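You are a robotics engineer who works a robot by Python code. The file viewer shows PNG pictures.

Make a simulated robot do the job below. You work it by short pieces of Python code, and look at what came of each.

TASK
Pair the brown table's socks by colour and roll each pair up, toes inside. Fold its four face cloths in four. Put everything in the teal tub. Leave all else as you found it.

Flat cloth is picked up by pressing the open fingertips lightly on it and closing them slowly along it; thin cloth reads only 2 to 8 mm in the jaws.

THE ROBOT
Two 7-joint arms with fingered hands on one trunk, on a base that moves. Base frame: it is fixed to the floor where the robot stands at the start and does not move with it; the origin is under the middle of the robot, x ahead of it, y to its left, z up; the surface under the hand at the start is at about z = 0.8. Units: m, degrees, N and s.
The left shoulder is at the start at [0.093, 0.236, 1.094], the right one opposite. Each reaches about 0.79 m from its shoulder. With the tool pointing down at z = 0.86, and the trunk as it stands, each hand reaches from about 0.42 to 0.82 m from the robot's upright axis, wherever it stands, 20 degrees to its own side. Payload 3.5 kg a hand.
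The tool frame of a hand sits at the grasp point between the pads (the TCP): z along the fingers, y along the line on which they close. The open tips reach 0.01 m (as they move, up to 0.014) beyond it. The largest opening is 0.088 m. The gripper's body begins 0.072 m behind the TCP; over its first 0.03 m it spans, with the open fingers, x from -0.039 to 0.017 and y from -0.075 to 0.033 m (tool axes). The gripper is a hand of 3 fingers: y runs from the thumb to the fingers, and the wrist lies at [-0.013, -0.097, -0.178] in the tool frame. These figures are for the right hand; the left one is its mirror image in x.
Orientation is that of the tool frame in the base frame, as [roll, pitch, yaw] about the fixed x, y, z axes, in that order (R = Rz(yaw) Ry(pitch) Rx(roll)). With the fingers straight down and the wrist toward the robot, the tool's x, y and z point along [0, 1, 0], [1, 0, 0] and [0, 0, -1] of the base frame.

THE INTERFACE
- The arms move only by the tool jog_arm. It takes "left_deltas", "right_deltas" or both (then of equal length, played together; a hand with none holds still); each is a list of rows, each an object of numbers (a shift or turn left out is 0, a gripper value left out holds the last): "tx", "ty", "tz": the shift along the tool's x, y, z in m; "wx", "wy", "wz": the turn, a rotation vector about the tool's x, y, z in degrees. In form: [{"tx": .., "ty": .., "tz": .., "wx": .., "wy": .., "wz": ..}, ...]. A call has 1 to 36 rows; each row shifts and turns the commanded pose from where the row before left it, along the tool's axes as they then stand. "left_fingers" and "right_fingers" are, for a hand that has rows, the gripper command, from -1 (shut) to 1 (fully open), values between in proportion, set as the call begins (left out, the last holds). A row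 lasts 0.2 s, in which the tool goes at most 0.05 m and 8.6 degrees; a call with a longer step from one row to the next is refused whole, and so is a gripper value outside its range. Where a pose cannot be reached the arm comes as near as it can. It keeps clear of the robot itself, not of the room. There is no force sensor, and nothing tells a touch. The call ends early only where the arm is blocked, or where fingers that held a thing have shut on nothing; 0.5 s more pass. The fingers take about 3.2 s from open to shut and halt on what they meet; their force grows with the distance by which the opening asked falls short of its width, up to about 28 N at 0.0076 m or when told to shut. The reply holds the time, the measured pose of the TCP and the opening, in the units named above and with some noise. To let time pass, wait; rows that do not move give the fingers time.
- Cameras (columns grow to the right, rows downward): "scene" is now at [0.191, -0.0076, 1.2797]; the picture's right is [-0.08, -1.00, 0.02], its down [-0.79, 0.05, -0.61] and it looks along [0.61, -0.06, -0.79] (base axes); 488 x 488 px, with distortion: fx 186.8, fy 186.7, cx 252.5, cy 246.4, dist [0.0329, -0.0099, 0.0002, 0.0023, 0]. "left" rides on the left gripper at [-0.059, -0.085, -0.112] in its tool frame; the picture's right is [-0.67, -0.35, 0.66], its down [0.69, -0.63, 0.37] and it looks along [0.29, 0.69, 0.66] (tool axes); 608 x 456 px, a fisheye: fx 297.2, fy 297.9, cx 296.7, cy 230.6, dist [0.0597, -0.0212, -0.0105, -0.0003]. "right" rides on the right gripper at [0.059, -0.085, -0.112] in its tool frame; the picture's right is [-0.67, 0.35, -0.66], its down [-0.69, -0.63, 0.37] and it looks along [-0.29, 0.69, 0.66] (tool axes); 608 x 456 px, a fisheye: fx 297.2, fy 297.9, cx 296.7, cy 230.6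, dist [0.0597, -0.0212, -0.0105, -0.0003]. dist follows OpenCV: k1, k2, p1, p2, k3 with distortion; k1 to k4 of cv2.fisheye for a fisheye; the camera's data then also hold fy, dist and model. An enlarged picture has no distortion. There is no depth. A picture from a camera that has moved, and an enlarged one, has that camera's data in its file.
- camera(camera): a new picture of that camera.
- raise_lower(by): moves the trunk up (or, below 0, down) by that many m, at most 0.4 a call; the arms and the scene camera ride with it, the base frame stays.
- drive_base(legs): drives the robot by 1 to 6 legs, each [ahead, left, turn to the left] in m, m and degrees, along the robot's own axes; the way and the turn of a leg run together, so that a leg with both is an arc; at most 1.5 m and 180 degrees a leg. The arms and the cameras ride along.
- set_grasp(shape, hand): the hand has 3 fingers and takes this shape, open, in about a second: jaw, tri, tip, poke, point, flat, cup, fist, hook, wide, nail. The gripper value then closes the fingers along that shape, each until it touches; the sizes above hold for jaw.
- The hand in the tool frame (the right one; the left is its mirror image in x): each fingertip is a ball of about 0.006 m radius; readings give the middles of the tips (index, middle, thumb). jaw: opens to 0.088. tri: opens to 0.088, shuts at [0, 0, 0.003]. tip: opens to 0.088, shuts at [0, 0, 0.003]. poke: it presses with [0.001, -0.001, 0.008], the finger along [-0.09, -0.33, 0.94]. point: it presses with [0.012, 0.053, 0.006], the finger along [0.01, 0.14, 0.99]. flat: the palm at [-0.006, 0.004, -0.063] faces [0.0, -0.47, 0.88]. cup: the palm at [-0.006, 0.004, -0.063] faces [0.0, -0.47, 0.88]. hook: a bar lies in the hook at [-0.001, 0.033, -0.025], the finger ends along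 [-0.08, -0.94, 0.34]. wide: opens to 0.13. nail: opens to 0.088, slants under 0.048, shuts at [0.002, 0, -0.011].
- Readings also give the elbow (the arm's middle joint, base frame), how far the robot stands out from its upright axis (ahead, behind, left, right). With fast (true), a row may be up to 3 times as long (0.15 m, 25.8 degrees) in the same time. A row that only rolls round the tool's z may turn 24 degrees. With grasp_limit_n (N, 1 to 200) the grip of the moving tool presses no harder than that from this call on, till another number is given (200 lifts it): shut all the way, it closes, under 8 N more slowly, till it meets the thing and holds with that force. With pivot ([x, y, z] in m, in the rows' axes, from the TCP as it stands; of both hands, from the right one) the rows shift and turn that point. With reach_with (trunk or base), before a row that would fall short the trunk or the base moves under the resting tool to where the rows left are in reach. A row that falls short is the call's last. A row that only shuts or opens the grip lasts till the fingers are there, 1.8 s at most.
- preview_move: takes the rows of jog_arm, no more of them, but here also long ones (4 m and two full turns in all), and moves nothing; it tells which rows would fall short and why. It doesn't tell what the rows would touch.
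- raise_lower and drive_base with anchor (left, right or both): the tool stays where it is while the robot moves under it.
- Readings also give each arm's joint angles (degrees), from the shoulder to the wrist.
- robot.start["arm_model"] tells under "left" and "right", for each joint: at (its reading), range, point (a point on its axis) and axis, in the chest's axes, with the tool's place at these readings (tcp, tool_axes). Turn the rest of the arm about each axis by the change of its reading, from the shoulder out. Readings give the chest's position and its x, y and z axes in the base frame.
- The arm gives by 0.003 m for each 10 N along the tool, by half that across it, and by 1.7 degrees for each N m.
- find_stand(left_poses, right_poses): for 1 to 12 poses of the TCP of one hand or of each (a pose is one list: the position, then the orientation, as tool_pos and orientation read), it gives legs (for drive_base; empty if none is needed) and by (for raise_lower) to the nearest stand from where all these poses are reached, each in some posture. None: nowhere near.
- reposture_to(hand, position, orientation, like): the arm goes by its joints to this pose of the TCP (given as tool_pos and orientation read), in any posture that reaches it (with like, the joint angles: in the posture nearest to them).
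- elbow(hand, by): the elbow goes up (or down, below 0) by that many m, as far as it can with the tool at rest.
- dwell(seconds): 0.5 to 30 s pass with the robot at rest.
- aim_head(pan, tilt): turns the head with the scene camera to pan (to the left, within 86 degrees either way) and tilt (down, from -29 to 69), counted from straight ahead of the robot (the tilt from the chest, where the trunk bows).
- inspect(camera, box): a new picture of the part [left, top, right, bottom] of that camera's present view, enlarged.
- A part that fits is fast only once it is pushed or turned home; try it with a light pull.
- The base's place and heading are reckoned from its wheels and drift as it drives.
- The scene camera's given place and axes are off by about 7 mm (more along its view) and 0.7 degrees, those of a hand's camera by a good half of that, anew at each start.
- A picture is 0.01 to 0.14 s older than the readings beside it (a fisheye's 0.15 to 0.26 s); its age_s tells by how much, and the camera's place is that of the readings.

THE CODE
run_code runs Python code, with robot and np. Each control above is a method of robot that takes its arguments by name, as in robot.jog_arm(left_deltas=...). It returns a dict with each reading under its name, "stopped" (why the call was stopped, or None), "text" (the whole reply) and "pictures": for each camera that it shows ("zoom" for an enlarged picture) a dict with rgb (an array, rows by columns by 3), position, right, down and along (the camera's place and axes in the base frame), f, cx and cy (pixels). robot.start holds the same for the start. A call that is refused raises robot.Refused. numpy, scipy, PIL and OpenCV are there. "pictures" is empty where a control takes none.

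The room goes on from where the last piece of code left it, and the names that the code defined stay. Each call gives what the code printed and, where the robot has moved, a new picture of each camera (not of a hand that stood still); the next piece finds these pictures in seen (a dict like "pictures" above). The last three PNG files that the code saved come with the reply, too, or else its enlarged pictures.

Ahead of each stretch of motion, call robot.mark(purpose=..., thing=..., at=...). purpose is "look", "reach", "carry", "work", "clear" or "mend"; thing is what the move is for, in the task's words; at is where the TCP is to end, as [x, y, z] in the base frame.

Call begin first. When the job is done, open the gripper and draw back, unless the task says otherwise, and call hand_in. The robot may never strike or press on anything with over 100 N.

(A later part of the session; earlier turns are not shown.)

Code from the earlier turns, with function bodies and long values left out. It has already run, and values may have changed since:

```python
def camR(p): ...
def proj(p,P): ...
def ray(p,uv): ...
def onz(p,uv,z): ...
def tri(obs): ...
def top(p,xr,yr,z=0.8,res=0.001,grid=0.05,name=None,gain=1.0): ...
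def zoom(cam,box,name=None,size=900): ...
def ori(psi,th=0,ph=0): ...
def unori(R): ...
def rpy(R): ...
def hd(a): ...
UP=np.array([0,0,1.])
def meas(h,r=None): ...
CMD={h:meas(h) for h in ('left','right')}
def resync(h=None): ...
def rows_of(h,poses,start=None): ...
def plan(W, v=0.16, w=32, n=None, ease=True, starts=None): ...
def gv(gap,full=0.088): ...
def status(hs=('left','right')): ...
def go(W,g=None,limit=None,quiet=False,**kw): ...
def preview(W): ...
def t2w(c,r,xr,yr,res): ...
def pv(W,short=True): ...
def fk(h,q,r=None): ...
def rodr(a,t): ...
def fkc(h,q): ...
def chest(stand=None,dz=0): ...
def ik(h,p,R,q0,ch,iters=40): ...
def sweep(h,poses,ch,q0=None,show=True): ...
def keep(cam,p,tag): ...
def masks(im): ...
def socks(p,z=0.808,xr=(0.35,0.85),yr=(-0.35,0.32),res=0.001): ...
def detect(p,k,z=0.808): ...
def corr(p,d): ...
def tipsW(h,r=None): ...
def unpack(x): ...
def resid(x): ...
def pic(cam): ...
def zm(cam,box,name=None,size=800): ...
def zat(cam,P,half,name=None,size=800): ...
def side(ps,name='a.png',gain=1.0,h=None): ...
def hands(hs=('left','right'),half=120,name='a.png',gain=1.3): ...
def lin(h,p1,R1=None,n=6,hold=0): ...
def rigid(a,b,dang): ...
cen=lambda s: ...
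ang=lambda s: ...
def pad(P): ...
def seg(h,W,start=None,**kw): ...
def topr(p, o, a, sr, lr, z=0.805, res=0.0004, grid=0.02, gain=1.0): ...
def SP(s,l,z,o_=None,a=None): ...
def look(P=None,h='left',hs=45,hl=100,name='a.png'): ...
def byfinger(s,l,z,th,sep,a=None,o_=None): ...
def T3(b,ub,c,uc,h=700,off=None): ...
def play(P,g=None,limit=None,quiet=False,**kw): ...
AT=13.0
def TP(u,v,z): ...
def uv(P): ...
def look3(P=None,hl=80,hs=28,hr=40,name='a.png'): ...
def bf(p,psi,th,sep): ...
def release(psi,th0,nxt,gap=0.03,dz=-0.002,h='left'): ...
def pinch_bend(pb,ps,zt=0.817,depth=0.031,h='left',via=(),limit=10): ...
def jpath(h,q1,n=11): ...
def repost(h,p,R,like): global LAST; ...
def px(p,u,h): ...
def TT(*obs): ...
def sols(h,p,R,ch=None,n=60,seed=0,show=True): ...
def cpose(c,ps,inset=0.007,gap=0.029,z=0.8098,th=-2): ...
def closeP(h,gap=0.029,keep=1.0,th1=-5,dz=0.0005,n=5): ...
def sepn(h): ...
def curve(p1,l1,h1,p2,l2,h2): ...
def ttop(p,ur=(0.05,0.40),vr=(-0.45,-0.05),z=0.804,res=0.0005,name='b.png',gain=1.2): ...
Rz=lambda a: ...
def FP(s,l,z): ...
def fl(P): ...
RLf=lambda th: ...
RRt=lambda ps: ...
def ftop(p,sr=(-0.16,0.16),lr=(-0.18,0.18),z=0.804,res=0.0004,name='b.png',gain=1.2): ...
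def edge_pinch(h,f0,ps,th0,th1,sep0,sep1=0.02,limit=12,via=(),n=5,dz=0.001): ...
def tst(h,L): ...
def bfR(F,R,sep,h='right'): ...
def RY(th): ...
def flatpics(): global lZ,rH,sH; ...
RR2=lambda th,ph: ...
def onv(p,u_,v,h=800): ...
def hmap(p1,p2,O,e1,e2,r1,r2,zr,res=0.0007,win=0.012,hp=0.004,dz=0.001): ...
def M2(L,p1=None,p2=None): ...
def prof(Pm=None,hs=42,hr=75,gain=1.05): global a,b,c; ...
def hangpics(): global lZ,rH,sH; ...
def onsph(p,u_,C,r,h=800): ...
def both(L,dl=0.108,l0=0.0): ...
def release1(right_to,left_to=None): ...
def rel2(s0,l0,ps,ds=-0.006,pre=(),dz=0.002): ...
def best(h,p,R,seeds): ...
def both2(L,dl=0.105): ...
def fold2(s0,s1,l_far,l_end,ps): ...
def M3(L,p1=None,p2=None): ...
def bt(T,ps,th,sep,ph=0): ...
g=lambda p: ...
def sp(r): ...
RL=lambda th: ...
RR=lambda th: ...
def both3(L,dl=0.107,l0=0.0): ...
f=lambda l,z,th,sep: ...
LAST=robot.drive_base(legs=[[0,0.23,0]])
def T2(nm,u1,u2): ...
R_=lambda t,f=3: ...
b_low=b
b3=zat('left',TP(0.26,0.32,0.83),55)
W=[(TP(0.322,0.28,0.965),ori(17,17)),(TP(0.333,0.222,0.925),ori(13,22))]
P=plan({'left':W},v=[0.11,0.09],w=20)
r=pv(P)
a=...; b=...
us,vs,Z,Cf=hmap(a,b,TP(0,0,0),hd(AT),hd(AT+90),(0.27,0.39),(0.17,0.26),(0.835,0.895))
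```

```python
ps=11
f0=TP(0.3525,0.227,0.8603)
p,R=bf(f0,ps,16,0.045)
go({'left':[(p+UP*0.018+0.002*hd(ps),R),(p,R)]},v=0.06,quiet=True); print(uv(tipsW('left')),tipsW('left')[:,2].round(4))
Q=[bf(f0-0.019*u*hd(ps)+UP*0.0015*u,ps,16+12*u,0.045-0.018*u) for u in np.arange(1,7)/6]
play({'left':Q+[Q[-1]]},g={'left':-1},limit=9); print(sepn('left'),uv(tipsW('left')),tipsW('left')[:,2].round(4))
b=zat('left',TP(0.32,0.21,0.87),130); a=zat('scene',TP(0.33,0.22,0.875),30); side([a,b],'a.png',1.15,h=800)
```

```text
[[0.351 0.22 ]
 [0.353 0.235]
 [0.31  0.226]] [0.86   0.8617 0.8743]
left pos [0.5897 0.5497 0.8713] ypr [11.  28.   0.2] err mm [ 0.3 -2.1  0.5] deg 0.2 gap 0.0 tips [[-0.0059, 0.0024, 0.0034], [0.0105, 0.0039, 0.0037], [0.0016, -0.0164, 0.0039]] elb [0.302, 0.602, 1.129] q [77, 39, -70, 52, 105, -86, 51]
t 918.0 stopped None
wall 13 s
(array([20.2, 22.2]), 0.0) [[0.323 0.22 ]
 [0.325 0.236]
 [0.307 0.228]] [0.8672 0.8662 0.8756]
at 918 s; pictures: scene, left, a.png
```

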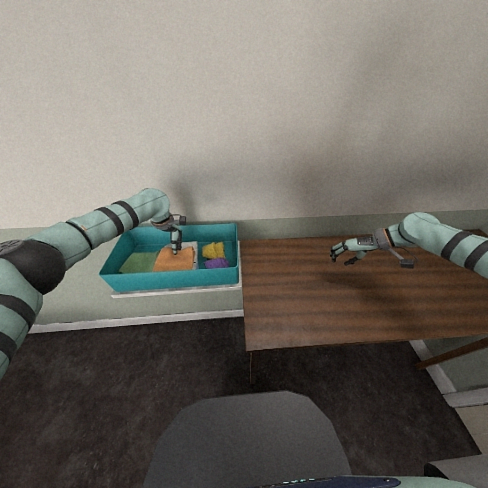

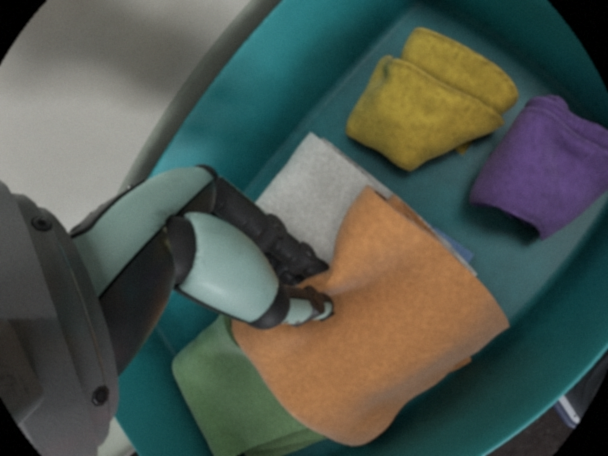

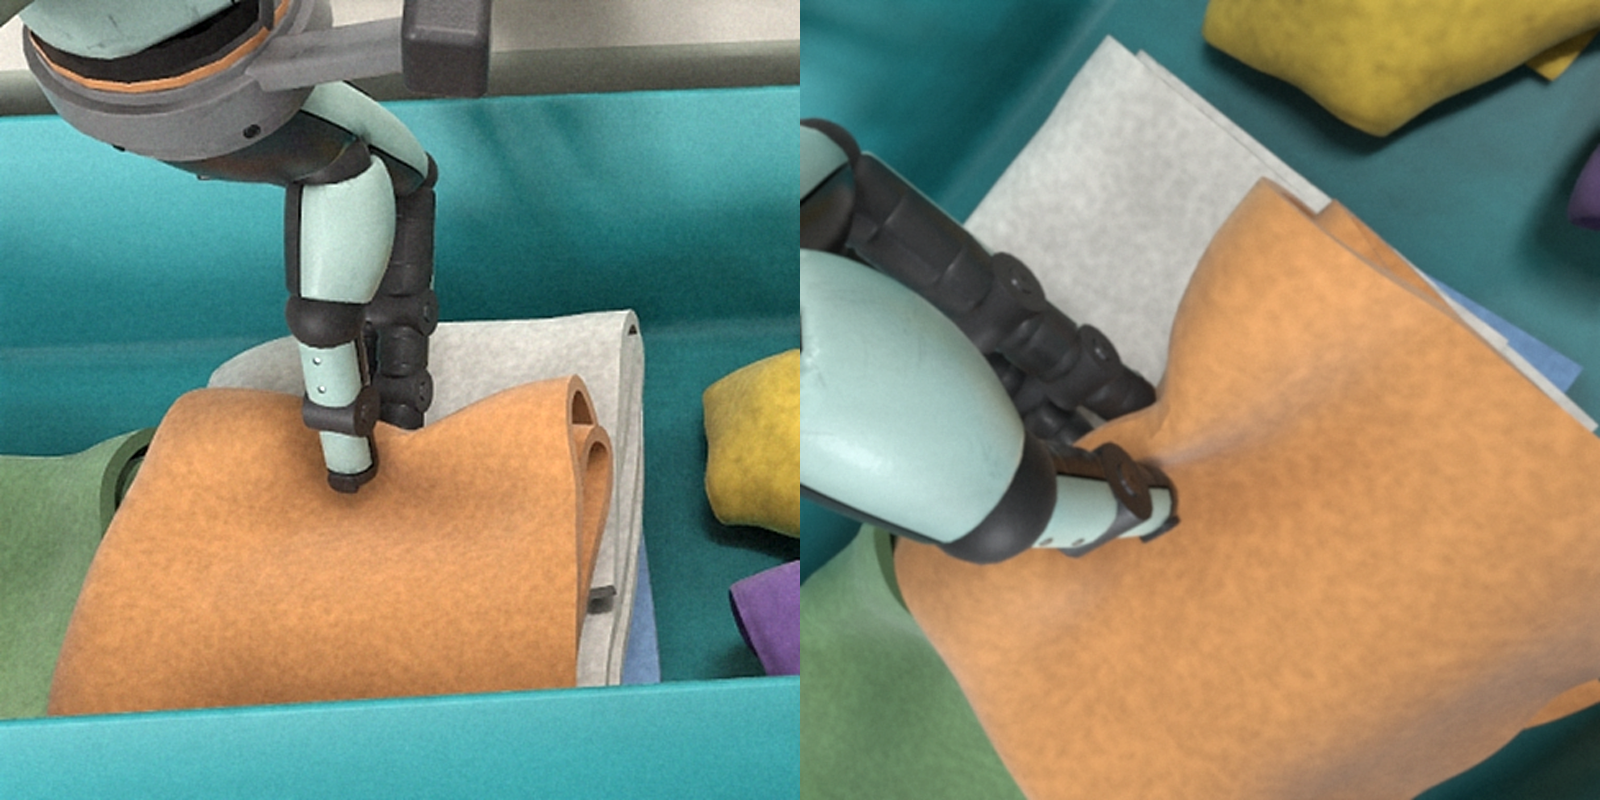

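```python
W=[(TP(0.312,0.227,0.905),ori(11,27)),(TP(0.295,0.228,0.965),ori(14,25)),(TP(0.282,0.232,1.02),ori(19,24))]
P=plan({'left':W},v=[0.06,0.09,0.1],w=20); r=pv(P); print(r[:100])
if r.startswith('every'):
    play(P); print(sepn('left'))
    Pm=meas('left')[0]-UP*0.09
    a=zat('scene',Pm,50); b=zat('left',Pm,170); side([a,b],'a.png',1.15,h=800)
```

```text
every row is in reach
left pos [0.5479 0.5448 1.0205] ypr [19.1 24.1  0.1] err mm [-0.7 -1.7  0.5] deg 0.2 gap 0.0 tips [[-0.0036, 0.002, 0.0027], [0.009, 0.0038, 0.004], [0.0042, -0.0136, 0.0028]] elb [0.259, 0.66, 1.215] q [88, 58, -70, 81, 115, -100, 78]
t 920.8 stopped None
wall 17 s
(array([17.4, 18.1]), 0.0)
at 921 s; pictures: scene, left, a.png
```

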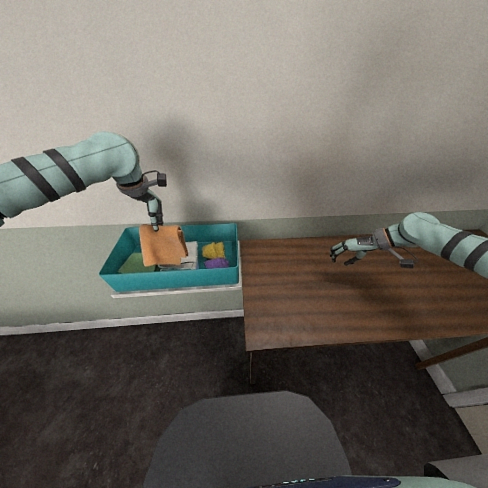

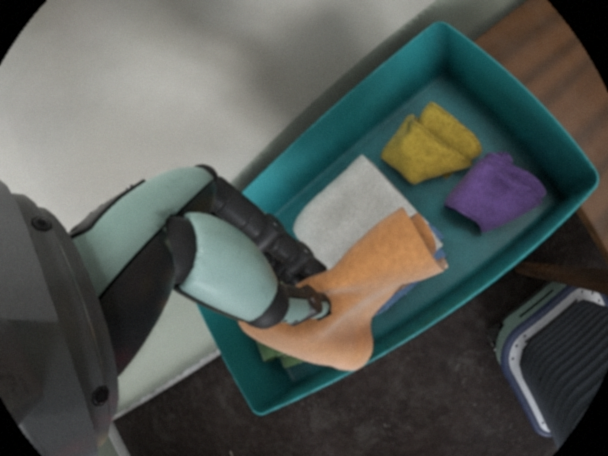

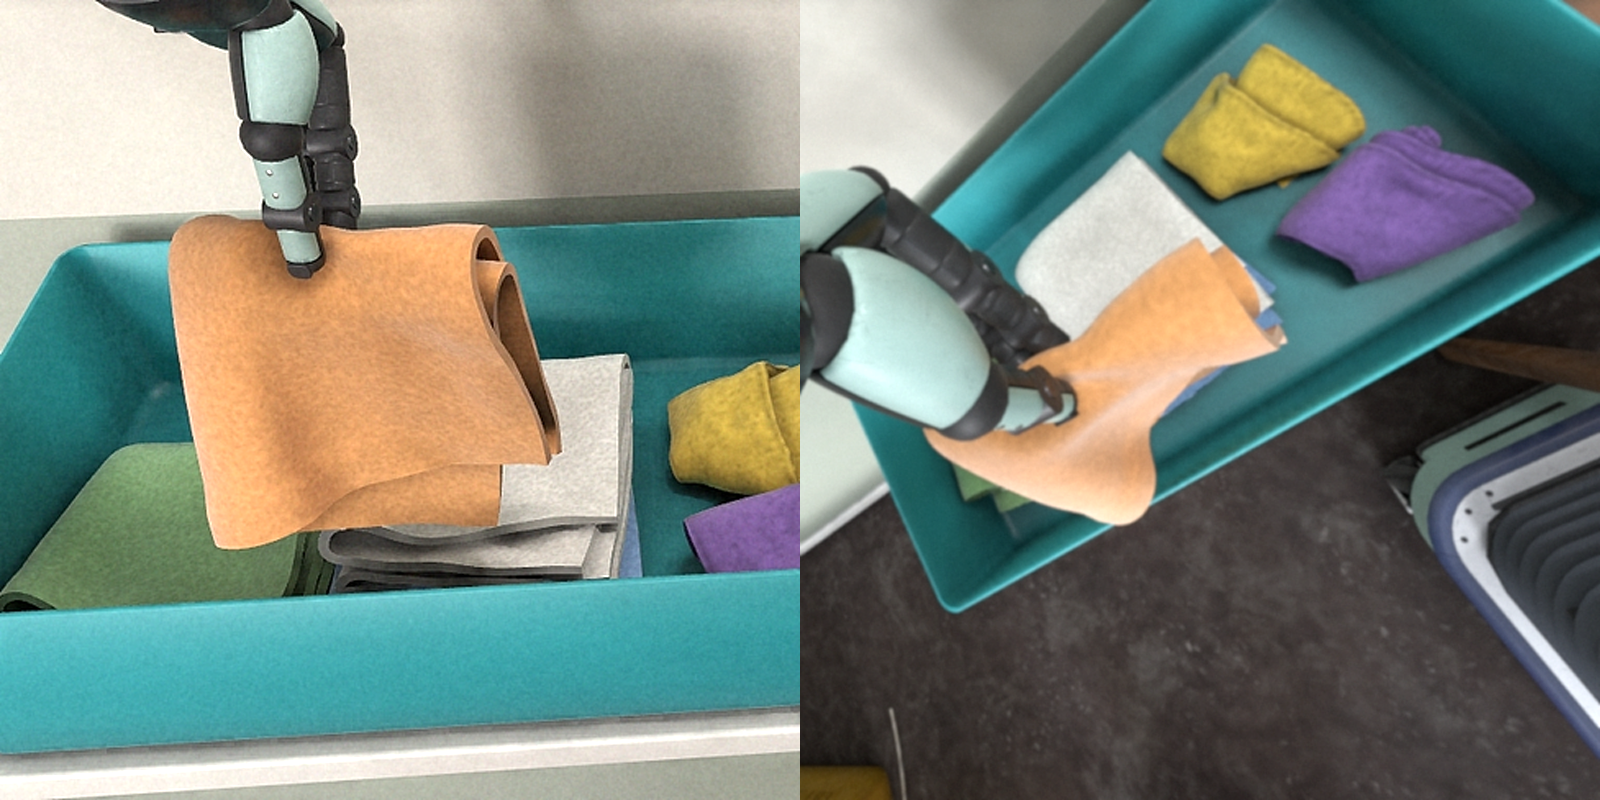

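```python
M2([('spine side',(485,224),(398,238)),('centre',(172,245),(125,435)),('tube end top',(222,547),(335,523)),('c1',(548,462),(487,342))])
print(uv(tipsW('left')))
```

```text
spine side [[0.28  0.172]] 1.024 0.0001
centre [[0.283 0.285]] 1.018 0.0005
tube end top [[0.21  0.275]] 0.934 0.0032
c1 [[0.243 0.169]] 0.934 0.003
[[0.282 0.227]
 [0.282 0.24 ]
 [0.267 0.233]]
at 921 s; pictures: none, as the robot has not moved
```

```python
R_=lambda t,f=2:ori(20,t,f)
W=[(TP(0.262,0.255,1.054),R_(24)),(TP(0.20,0.31,1.058),R_(25)),(TP(0.16,0.35,1.02),R_(26)),(TP(0.168,0.357,0.972),R_(28)),(TP(0.225,0.357,0.946),R_(30)),(TP(0.277,0.357,0.92),R_(29)),(TP(0.31,0.357,0.897),R_(26)),(TP(0.338,0.357,0.878),R_(19)),(TP(0.356,0.357,0.866),R_(13,1))]
P=plan({'left':W},v=[0.1,0.12,0.12,0.09,0.08,0.075,0.06,0.055,0.05],w=20); r=pv(P); print(r[:300],len(P['left']))
if r.startswith('every'):
    robot.mark(purpose='carry',thing='orange face cloth',at=[float(x) for x in W[-1][0]])
    play(P); print(sepn('left'))
    b=zat('left',TP(0.30,0.34,0.85),170); a=zat('scene',TP(0.31,0.32,0.86),42); side([a,b],'a.png',1.15,h=800)
```

```text
every row is in reach 29
left pos [0.5929 0.6837 0.8663] ypr [19.7 13.2  1. ] err mm [ 0.3 -1.2  0.3] deg 0.3 gap 0.0 tips [[-0.0035, 0.0029, 0.0036], [0.0091, 0.0042, 0.0041], [0.0042, -0.0127, 0.0031]] elb [0.256, 0.656, 1.129] q [71, 52, -70, 53, 93, -65, 44]
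t 929.6 stopped None
wall 28 s
(array([17.4, 17.6]), 0.0)
at 930 s; pictures: scene, left, a.png
```

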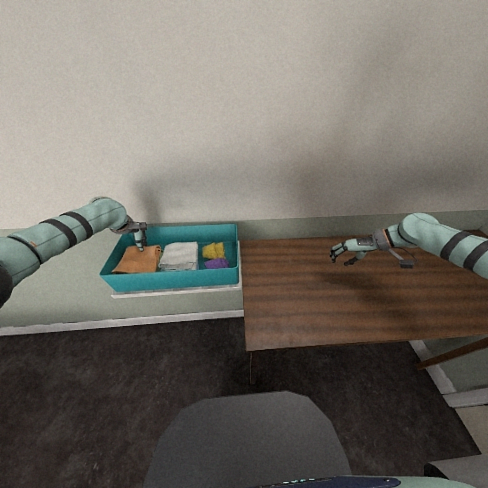

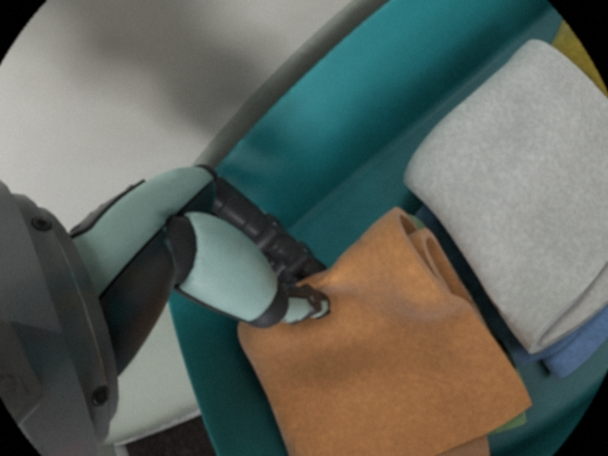

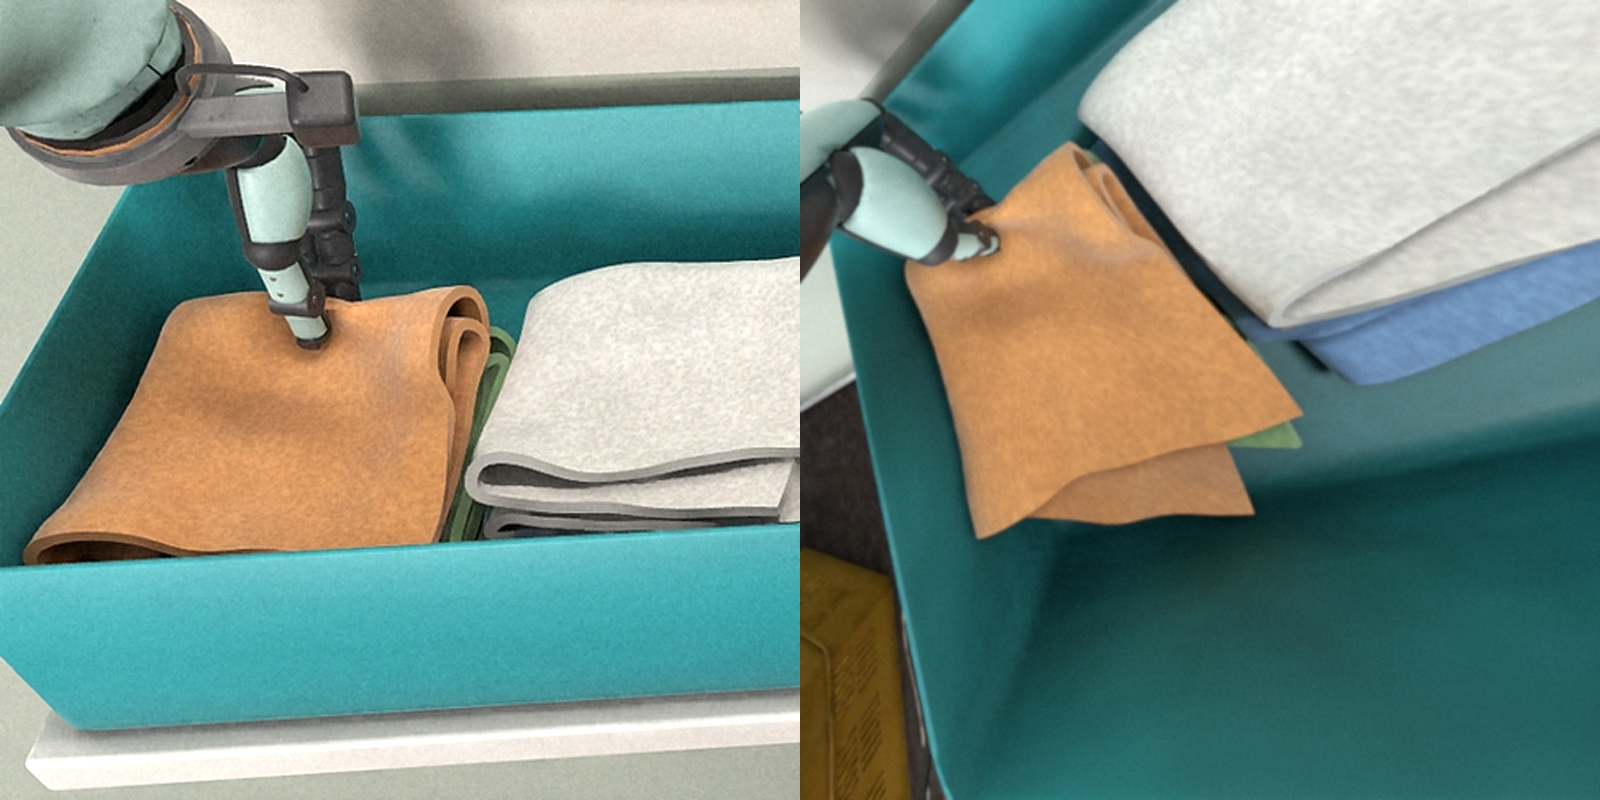

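```python
robot.mark(purpose='clear',thing='orange face cloth',at=[float(x) for x in TP(0.30,0.33,0.99)])
play({'left':lin('left',TP(0.355,0.357,0.8625),ori(20,5,1),n=6,hold=1)},g={'left':gv(0.046)})
print(uv(tipsW('left')),tipsW('left')[:,2])
b=zat('left',TP(0.31,0.34,0.85),170); a=zat('scene',TP(0.31,0.33,0.86),36); side([a,b],'a.png',1.15,h=800)
```

```text
left pos [0.5915 0.6839 0.863 ] ypr [19.9  5.   1.1] err mm [-0.1 -0.8  0.5] deg 0.2 gap 0.0459 tips [[-0.0053, 0.0295, 0.0025], [0.0095, 0.0297, 0.0025], [-0.0003, -0.0294, 0.0032]] elb [0.232, 0.676, 1.129] q [68, 57, -71, 65, 80, -56, 53]
t 931.6 stopped None
wall 9 s
[[0.384 0.355]
 [0.383 0.369]
 [0.325 0.352]] [0.85783761 0.8581043  0.86236891]
at 932 s; pictures: scene, left, a.png
```

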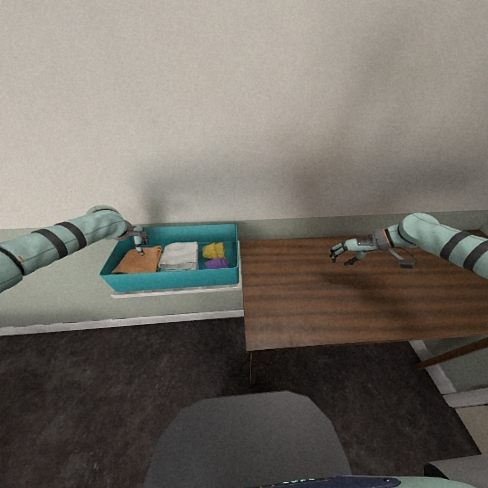

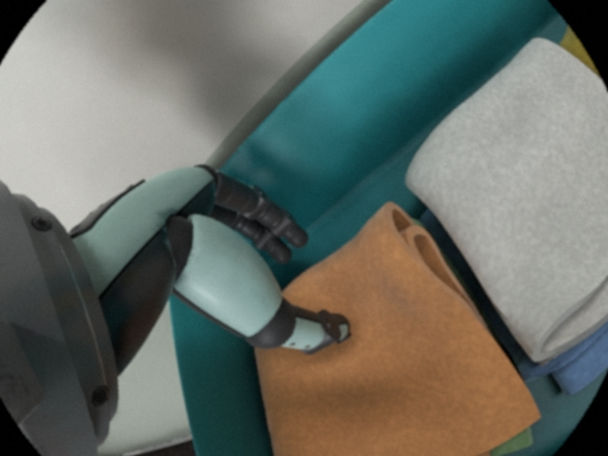

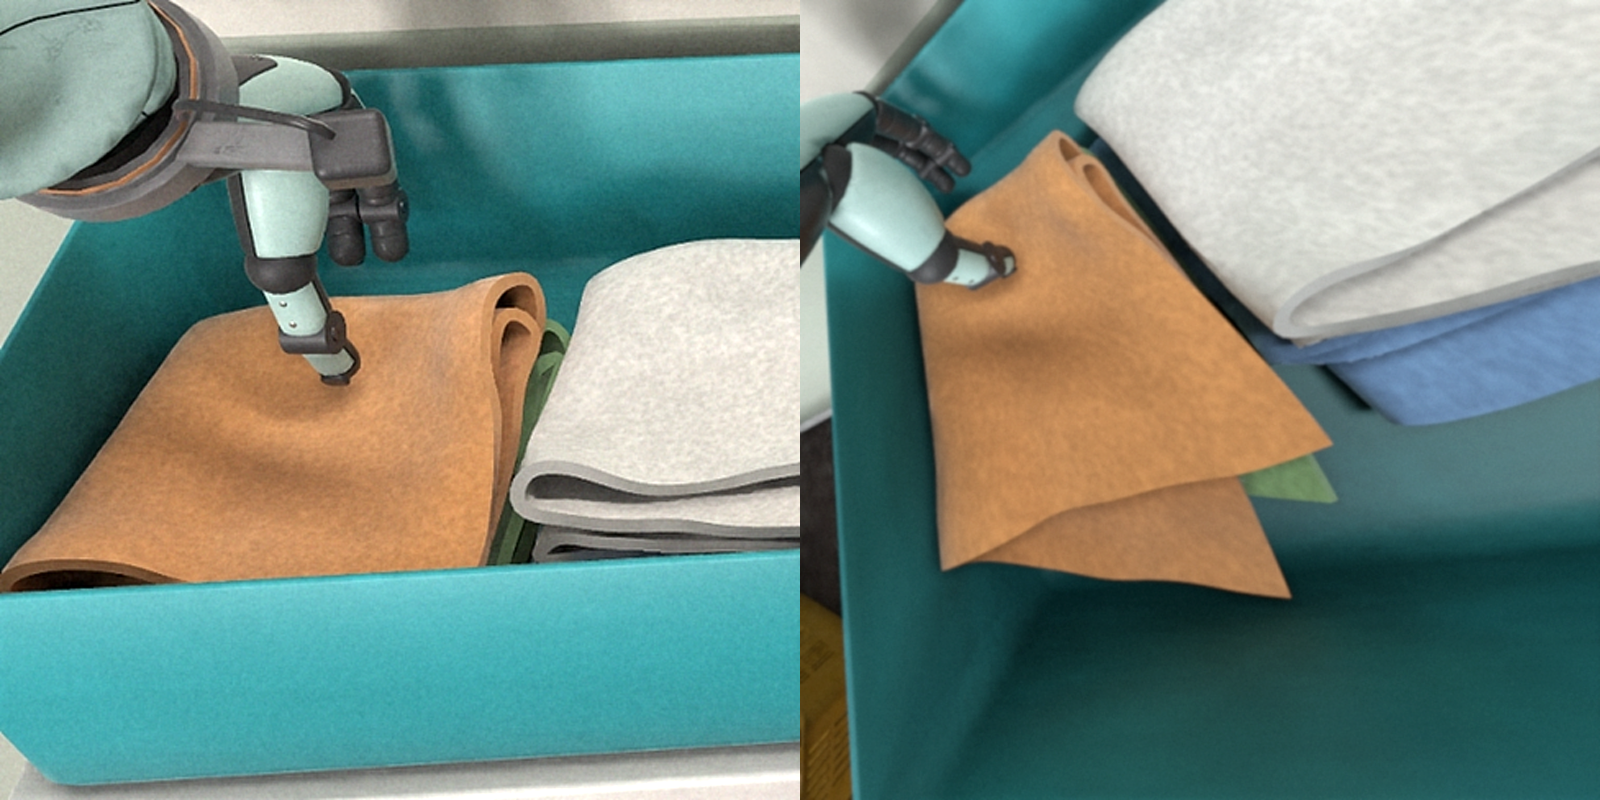

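```python
import inspect as _i
b_low=b
W={'left':[(TP(0.353,0.357,0.905),ori(20,5,1)),(TP(0.32,0.355,0.985),ori(22,10))]}
try:
    print(pv(plan(W)))
except Exception as e:
    print('ERR',e)
    try: print(pv(W))
    except Exception as e2: print('ERR2',e2)
import dis
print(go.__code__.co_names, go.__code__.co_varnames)
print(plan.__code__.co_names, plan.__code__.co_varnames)
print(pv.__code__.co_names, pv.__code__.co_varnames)
print(LAST['left_finger_gap'], LAST['left_fingertips'])
```

```text
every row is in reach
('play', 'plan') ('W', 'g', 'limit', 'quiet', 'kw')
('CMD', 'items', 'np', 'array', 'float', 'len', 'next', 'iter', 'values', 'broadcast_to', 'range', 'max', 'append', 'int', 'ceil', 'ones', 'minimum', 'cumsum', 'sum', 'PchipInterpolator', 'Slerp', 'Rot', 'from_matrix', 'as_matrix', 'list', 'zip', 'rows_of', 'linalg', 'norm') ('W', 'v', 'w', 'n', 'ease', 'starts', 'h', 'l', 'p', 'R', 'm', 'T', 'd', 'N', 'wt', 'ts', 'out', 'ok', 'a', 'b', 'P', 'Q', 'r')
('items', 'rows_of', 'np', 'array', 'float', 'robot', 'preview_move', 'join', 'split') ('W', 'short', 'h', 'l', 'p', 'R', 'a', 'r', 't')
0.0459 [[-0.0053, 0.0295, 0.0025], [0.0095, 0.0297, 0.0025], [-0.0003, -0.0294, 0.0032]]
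at 932 s; pictures: scene
```

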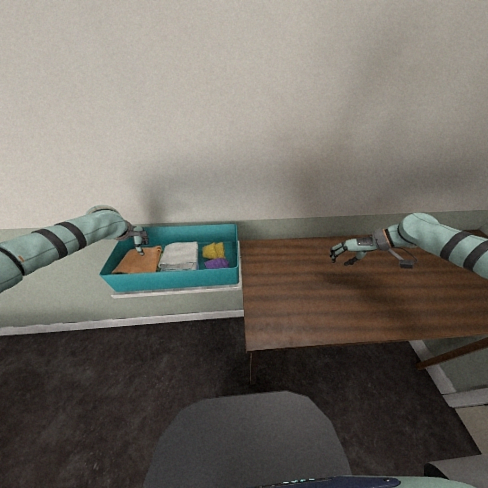

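```python
robot.mark(purpose='clear',thing='orange face cloth',at=[float(x) for x in TP(0.32,0.355,0.985)])
go(W,v=0.12)
a=zat('scene',TP(0.30,0.35,0.85),0.13,size=900)
b=zat('left',TP(0.30,0.36,0.85),0.11,size=900)
side([a,b],'a.png')
```

```text
left pos [0.558  0.6743 0.9856] ypr [22.   9.7  0.2] err mm [ 0.1 -0.6  0.6] deg 0.4 gap 0.0459 tips [[-0.0053, 0.0295, 0.0025], [0.0095, 0.0297, 0.0025], [-0.0003, -0.0294, 0.0032]] elb [0.205, 0.701, 1.199] q [78, 69, -70, 80, 97, -76, 62]
t 933.6 stopped None
wall 2 s
Traceback (most recent call last):
  File "code412", line 3, in <module>
    a=zat('scene',TP(0.30,0.35,0.85),0.13,size=900)
  File "code16", line 7, in zat
    return zm(cam,[l,t,l+2*half,t+2*half],name,size)
  File "code16", line 3, in zm
    def zm(cam,box,name=None,size=800): return corr(zoom(cam,box,name,size),D[cam])
                                                    ~~~~^^^^^^^^^^^^^^^^^^^
  File "code4", line 3, in zoom
    z=robot.inspect(camera=cam,box=[int(b) for b in box])['pictures']['zoom']
      ~~~~~~~~~~~~~^^^^^^^^^^^^^^^^^^^^^^^^^^^^^^^^^^^^^^
Refused: the box must be [left, top, right, bottom]
at 934 s; pictures: scene, left
```

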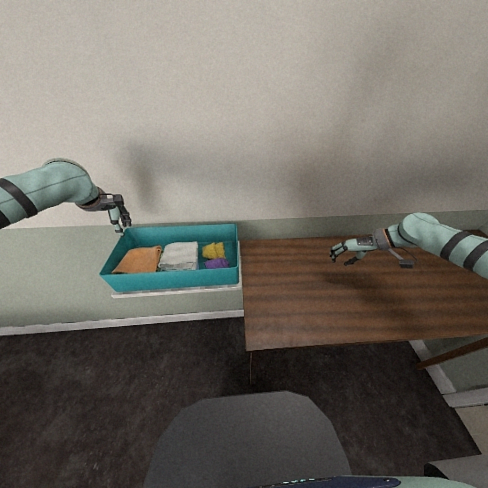

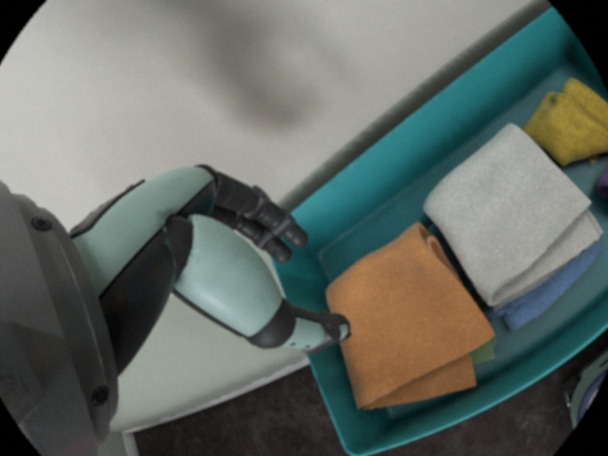

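```python
a=zat('scene',TP(0.29,0.35,0.85),42,size=900)
b=zat('left',TP(0.285,0.355,0.85),115,size=900)
side([a,b],'a.png')
side([b_low],'b.png')
```

```text
at 934 s; pictures: a.png, b.png
```

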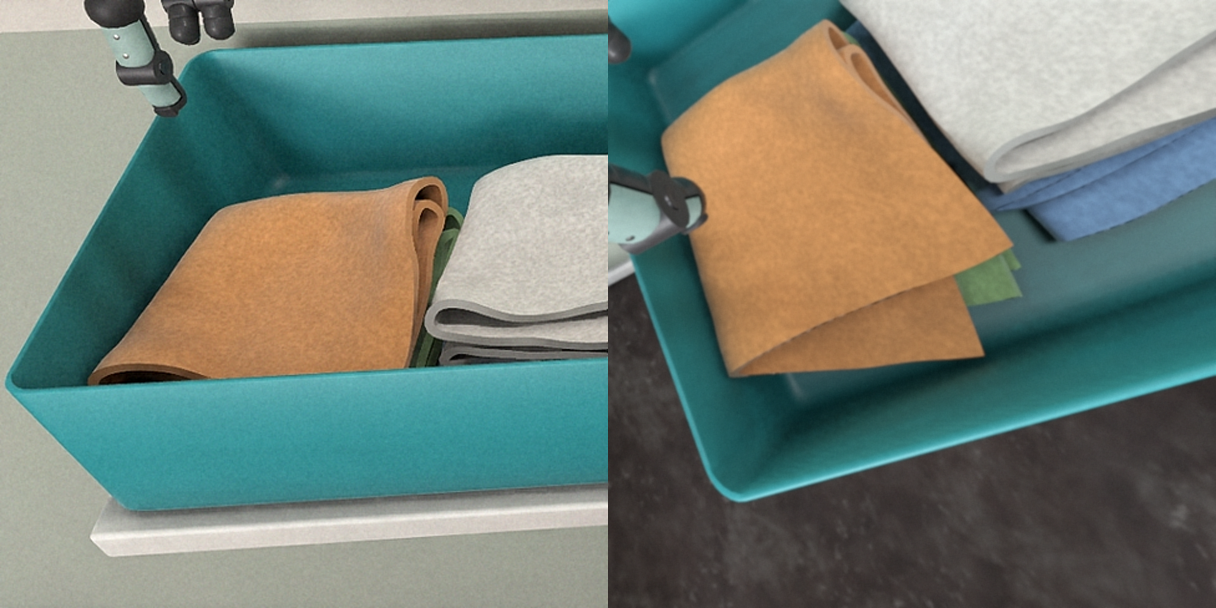

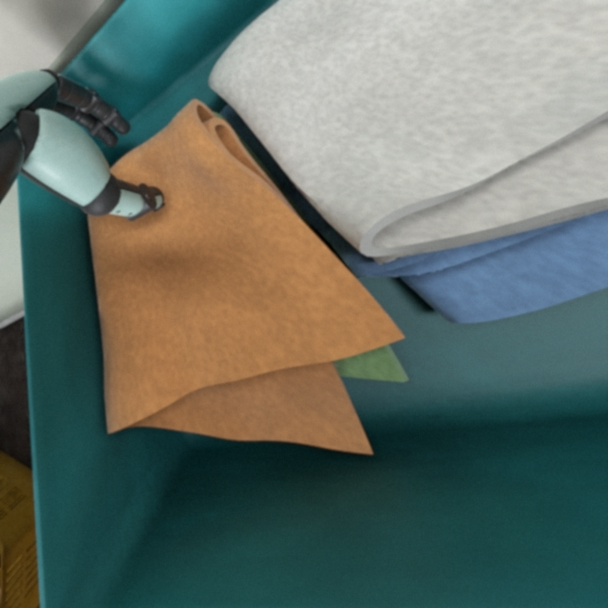

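```python
pts={'c1':((405,338),(405,245)),'c2':((373,454),(376,357)),'tube':((108,433),(121,377)),'spineR':((196,99),(220,19)),'g':((409,380),(413,297))}
Q={}
for k,(u1,u2) in pts.items():
    r=TT((b_low,u1,608),(b,u2,608))
    print(k,r)
```

```text
c1 (array([0.50031877, 0.59985053, 0.84858407]), np.float64(0.0008157927800359989))
c2 (array([0.45991639, 0.62702238, 0.82520788]), np.float64(0.0006047315669141619))
tube (array([0.4665491 , 0.72434158, 0.86540185]), np.float64(0.0004683180930027481))
spineR (array([0.60830437, 0.62965696, 0.86537969]), np.float64(0.0012099719238578225))
g (array([0.478776  , 0.60531602, 0.81746978]), np.float64(0.0004757491654099085))
at 934 s; pictures: none, as the robot has not moved
```

```python
for k,(u1,u2) in pts.items():
    Q[k]=TT((b_low,u1,608),(b,u2,608))[0]
    print(k,np.round(uv(Q[k]),3),round(Q[k][2],3))
print(np.linalg.norm(Q['c1']-Q['c2']), np.linalg.norm((Q['c1']-Q['c2'])[:2]))
print(np.linalg.norm(Q['c1']-Q['tube']),np.linalg.norm(Q['c2']-Q['tube']),np.linalg.norm(Q['c1']-Q['spineR']),np.linalg.norm(Q['c2']-Q['spineR']))
```

```text
c1 [[0.247 0.295]] 0.849
c2 [[0.214 0.33 ]] 0.825
tube [[0.242 0.424]] 0.865
spineR [[0.359 0.3  ]] 0.865
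g [[0.227 0.305]] 0.817
0.054010261773525796 0.04868944145134943
0.13008170226445834 0.10550153739923475 0.11327579611666957 0.1537520973741586
at 934 s; pictures: none, as the robot has not moved
```

```python
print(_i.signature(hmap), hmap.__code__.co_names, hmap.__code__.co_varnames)
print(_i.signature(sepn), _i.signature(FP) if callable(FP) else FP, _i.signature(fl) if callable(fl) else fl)
b_hi=b
# rim and floor points from the upper view
for nm,pxl,z in [('rim near-left',(127,497),0.904),('rim near mid',(400,414),0.904),('rim near right',(600,368),0.904),('rim left',(55,340),0.904),('floor corner',(190,398),0.812)]:
    s=900/608
    try: print(nm,np.round(uv(onz(b_hi,(pxl[0]*b_hi['rgb'].shape[0]/608,pxl[1]*b_hi['rgb'].shape[0]/608),z)),3))
    except Exception as e: print(nm,e)
print(b_hi['rgb'].shape,b_low['rgb'].shape,[k for k in b_hi])
```

```text
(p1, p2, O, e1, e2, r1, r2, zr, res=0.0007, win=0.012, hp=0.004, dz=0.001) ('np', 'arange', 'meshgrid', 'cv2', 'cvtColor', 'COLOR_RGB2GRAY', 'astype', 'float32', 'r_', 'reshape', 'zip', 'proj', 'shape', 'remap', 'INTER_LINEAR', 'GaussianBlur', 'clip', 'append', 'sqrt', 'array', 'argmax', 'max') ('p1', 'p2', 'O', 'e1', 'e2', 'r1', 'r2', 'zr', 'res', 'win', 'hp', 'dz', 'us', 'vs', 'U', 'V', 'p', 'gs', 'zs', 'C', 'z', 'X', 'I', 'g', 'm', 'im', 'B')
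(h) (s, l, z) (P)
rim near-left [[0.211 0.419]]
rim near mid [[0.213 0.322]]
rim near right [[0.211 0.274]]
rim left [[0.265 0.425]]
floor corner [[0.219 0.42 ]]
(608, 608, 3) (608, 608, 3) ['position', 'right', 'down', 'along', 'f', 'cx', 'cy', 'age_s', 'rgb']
at 934 s; pictures: none, as the robot has not moved
```

```python
e1=TP(1,0,0)-TP(0,0,0); e2=TP(0,1,0)-TP(0,0,0); O=TP(0,0,0)
r=hmap(b_low,b_hi,O[:2],e1[:2],e2[:2],(0.22,0.37),(0.29,0.42),(0.815,0.885),win=0.014) if False else None
try:
    r=hmap(b_low,b_hi,O,e1,e2,(0.22,0.37),(0.29,0.42),(0.815,0.885),win=0.014)
except Exception as e:
    print('E1',e)
    r=hmap(b_low,b_hi,O[:2],e1[:2],e2[:2],(0.22,0.37),(0.29,0.42),(0.815,0.885),win=0.014)
print([getattr(x,'shape',x) for x in r])
us,vs,Z,C=r[:4]
iu=np.arange(7,len(us),14); iv=np.arange(7,len(vs),14)
print('    ',' '.join('%7.3f'%vs[j] for j in iv))
for i in iu:
    if Z.shape==(len(us),len(vs)): print('%.3f'%us[i],' '.join('%4d/%2d'%(Z[i,j]*1000,C[i,j]*99) for j in iv))
    else: print('%.3f'%us[i],' '.join('%4d/%2d'%(Z[j,i]*1000,C[j,i]*99) for j in iv))
```

```text
[(215,), (186,), (215, 186), (215, 186)]
       0.415   0.405   0.396   0.386   0.376   0.366   0.356   0.347   0.337   0.327   0.317   0.307   0.298
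0.365  885/64  885/50  851/33  851/46  852/80  852/93  850/94  851/92  854/93  857/90  862/89  864/79  883/45
0.355  885/47  815/25  861/40  865/31  852/44  854/68  854/79  854/82  855/86  857/85  862/83  865/69  866/43
0.346  857/32  885/26  871/20  878/30  879/35  858/32  856/54  859/64  862/71  864/69  866/72  871/65  869/49
0.336  859/41  859/17  862/11  845/ 8  855/14  821/25  858/39  860/43  860/40  866/58  871/77  876/77  874/65
0.326  863/37  868/22  861/26  874/31  817/10  821/26  824/31  862/19  855/36  861/69  872/84  880/85  881/79
0.316  862/48  865/25  883/20  883/47  885/33  827/ 8  830/14  850/28  854/51  860/70  871/84  885/87  885/88
0.306  861/64  862/28  885/25  885/58  885/43  850/20  849/20  850/46  854/65  859/72  866/78  878/87  885/88
0.297  861/84  861/57  870/ 7  884/29  851/26  851/19  850/29  851/56  854/65  857/73  862/79  869/85  882/91
0.287  861/88  862/79  862/46  854/31  852/43  851/36  851/47  852/61  854/59  856/71  858/79  862/82  883/90
0.277  861/77  864/72  861/62  857/68  854/68  853/62  852/65  852/65  853/56  855/65  856/73  857/79  885/89
0.267  865/78  865/73  865/61  859/65  855/77  854/77  854/75  852/71  852/72  852/68  854/65  852/75  885/82
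0.257  866/83  868/79  868/66  859/62  854/83  853/85  853/83  852/82  851/82  850/75  849/71  848/76  848/72
0.248  867/71  870/57  873/43  851/61  852/77  852/81  852/81  851/82  849/83  849/81  848/66  846/63  844/62
0.238  848/48  847/37  845/54  844/65  844/63  845/58  846/55  846/51  846/53  847/65  848/44  841/24  815/44
0.228  847/67  845/53  841/75  840/89  838/86  835/81  833/71  834/56  836/62  837/64  820/59  822/61  819/68
at 934 s; pictures: none, as the robot has not moved
```

```python
a=zat('scene',TP(0.325,0.305,0.86),20,size=900)
b=zat('left',TP(0.325,0.305,0.86),45,size=900)
side([a,b],'a.png')
```

```text
at 934 s; pictures: a.png
```

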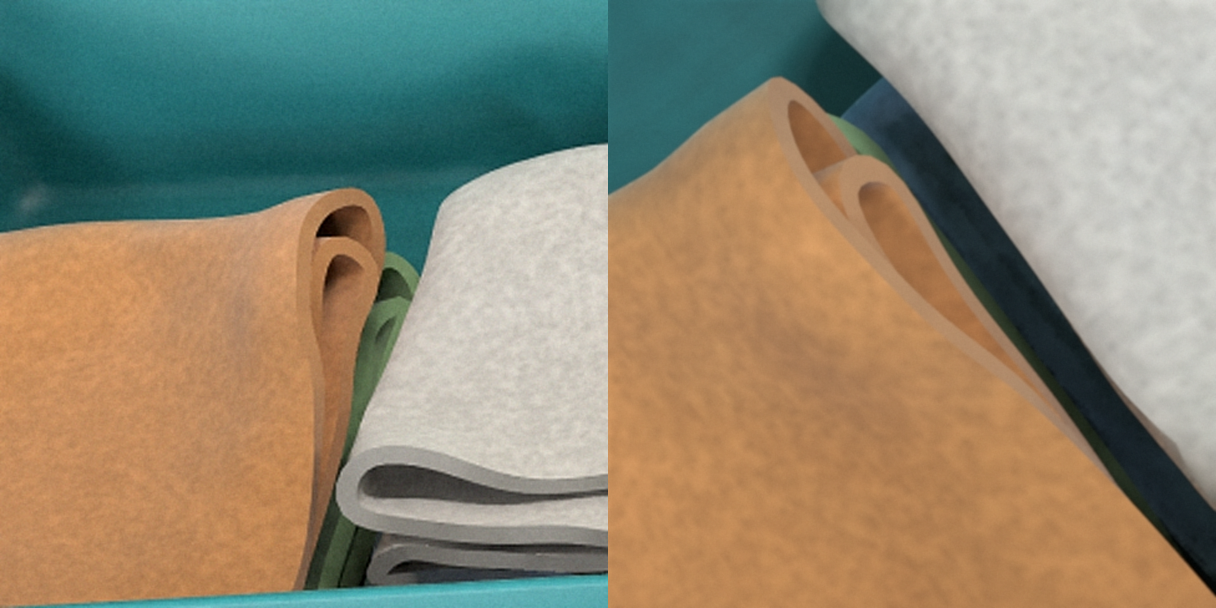

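```python
ca=np.array([(293,590),(308,510),(311,440),(311,380),(303,330),(296,280),(298,235),(312,203),(335,190),(360,189),(378,205),(385,245)],float)
cb=np.array([(560,540),(497,470),(440,422),(370,367),(310,318),(250,258),(205,200),(175,150),(160,110),(163,83),(175,76),(195,88),(220,115)],float)
def dens(c,n=12):
    return np.concatenate([np.linspace(c[i],c[i+1],n,endpoint=False) for i in range(len(c)-1)]+[c[-1:]])
CB=dens(cb)
for i,p_ in enumerate(ca):
    R_=[TT((a,tuple(p_),608),(b,tuple(q_),608)) for q_ in CB]
    e_=np.array([r_[1] for r_ in R_])
    loc=[k for k in range(1,len(e_)-1) if e_[k]<=e_[k-1] and e_[k]<=e_[k+1] and e_[k]<0.003]
    print(p_,[(tuple(np.round(np.r_[uv(R_[k][0])[0],R_[k][0][2]],3)),round(e_[k]*1000,1)) for k in loc])
print(a['position'],b['position'],uv(a['position']),uv(b['position']))
```

```text
[293. 590.] []
[308. 510.] []
[311. 440.] [((np.float64(0.288), np.float64(0.296), np.float64(0.857)), np.float64(0.1))]
[311. 380.] [((np.float64(0.304), np.float64(0.3), np.float64(0.86)), np.float64(0.1))]
[303. 330.] [((np.float64(0.316), np.float64(0.303), np.float64(0.864)), np.float64(0.1))]
[296. 280.] [((np.float64(0.326), np.float64(0.305), np.float64(0.871)), np.float64(0.0))]
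[298. 235.] [((np.float64(0.335), np.float64(0.305), np.float64(0.876)), np.float64(0.0))]
[312. 203.] [((np.float64(0.346), np.float64(0.304), np.float64(0.876)), np.float64(0.1))]
[335. 190.] [((np.float64(0.354), np.float64(0.303), np.float64(0.872)), np.float64(0.0))]
[360. 189.] [((np.float64(0.359), np.float64(0.299), np.float64(0.868)), np.float64(0.0)), ((np.float64(0.357), np.float64(0.298), np.float64(0.869)), np.float64(0.0))]
[378. 205.] [((np.float64(0.362), np.float64(0.299), np.float64(0.858)), np.float64(0.0))]
[385. 245.] [((np.float64(0.367), np.float64(0.305), np.float64(0.839)), np.float64(0.0))]
[0.17878819 0.22249188 1.37790411] [0.51661191 0.59790772 1.11140569] [[-0.151 -0.001]] [[0.262 0.289]]
at 934 s; pictures: none, as the robot has not moved
```

```python
IDX=np.array([-0.0053,0.0295,0.0025])
def bi(u,v,z,R): return (TP(u,v,z)-R@IDX,R)
R0=ori(20,10)
W={'left':[bi(0.349,0.313,0.905,R0),bi(0.348,0.313,0.8745,R0)]}
W2={'left':[bi(0.338,0.3145,0.872,R0),bi(0.327,0.316,0.869,R0)]}
P=plan(W,v=0.11); print(pv(P))
robot.mark(purpose='mend',thing='orange face cloth',at=[float(x) for x in W2['left'][-1][0]])
play(P)
go(W2,v=0.025)
a=zat('scene',TP(0.31,0.33,0.85),32,size=900)
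b=zat('left',TP(0.28,0.33,0.85),170,size=900)
side([a,b],'a.png')
```

```text
every row is in reach
left pos [0.5657 0.6346 0.8825] ypr [-0.3  0.2  0.2] err mm [-0.3 -0.9  0.4] deg 0.4 gap 0.0459 tips [[-0.0053, 0.0295, 0.0025], [0.0095, 0.0297, 0.0025], [-0.0003, -0.0294, 0.0032]] elb [0.226, 0.685, 1.146] q [70, 60, -72, 78, 84, -66, 65]
t 935.6 stopped None
wall 4 s
left pos [0.5454 0.6326 0.8767] ypr [-0.3  0.2  0.2] err mm [ 0.6 -1.1  0.1] deg 0.4 gap 0.0459 tips [[-0.0053, 0.0295, 0.0025], [0.0095, 0.0297, 0.0025], [-0.0003, -0.0294, 0.0032]] elb [0.211, 0.695, 1.147] q [68, 63, -72, 84, 82, -66, 68]
t 937.1 stopped None
wall 7 s
at 937 s; pictures: scene, left, a.png
```

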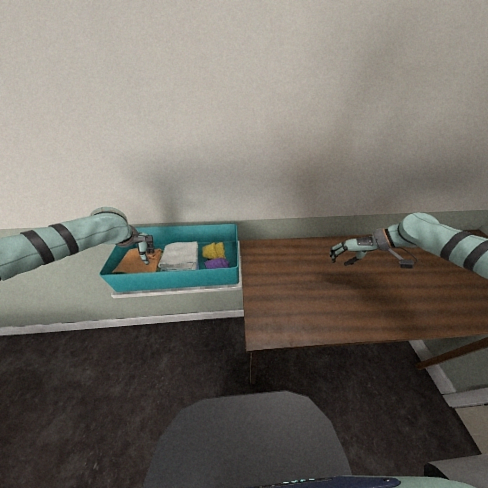

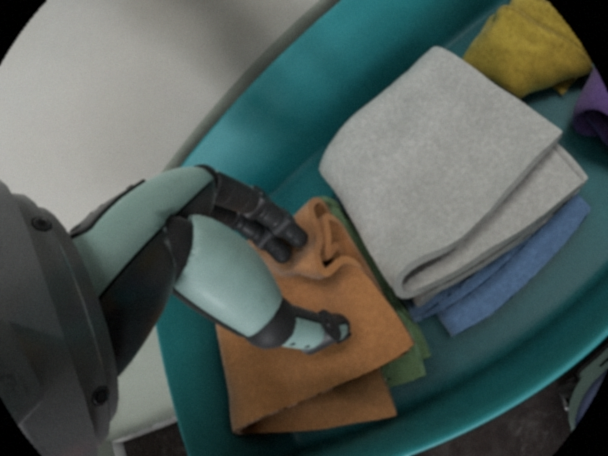

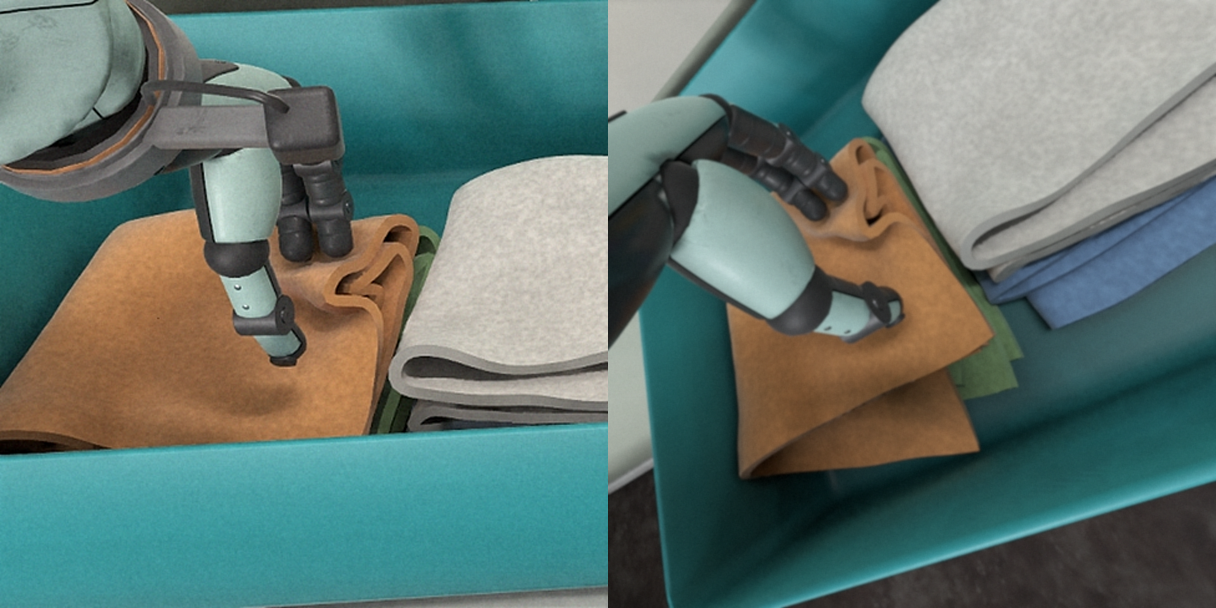

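```python
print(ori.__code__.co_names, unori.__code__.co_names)
R0=np.array([[0,1,0],[1,0,0],[0,0,-1.]])
print(np.round(ori(20,10),3), np.round(CMD['left'][1],3), unori(CMD['left'][1]))
# which helper globals did I overwrite in this context?
import types
mine={'W','W2','P','Q','O','e1','e2','us','vs','Z','C','r','pts','ca','cb','CB','R_','e_','loc','IDX','bi','dens','iu','iv','s','f','n','k','i','u1','u2','z','nm','pxl','p_','R0'}
import dis
for nme,fn in list(globals().items()):
    if isinstance(fn,types.FunctionType) and fn.__code__.co_filename.startswith('code'):
        gl=set()
        def col(c):
            for ins in dis.get_instructions(c):
                if ins.opname=='LOAD_GLOBAL': gl.add(ins.argval)
            for cc in c.co_consts:
                if isinstance(cc,types.CodeType): col(cc)
        col(fn.__code__)
        if gl&mine: print(nme,gl&mine)
b_full=b
b=zat('left',TP(0.245,0.31,0.845),70,size=900)
b2=zat('left',TP(0.315,0.31,0.86),60,size=900)
side([g(b),g(b2)],'a.png')
```

```text
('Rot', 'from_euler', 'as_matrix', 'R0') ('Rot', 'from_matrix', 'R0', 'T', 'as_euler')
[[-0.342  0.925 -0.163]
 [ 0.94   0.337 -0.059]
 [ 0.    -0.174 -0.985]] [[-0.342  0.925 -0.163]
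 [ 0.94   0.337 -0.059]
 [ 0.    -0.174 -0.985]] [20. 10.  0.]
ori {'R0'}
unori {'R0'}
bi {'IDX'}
at 937 s; pictures: a.png
```

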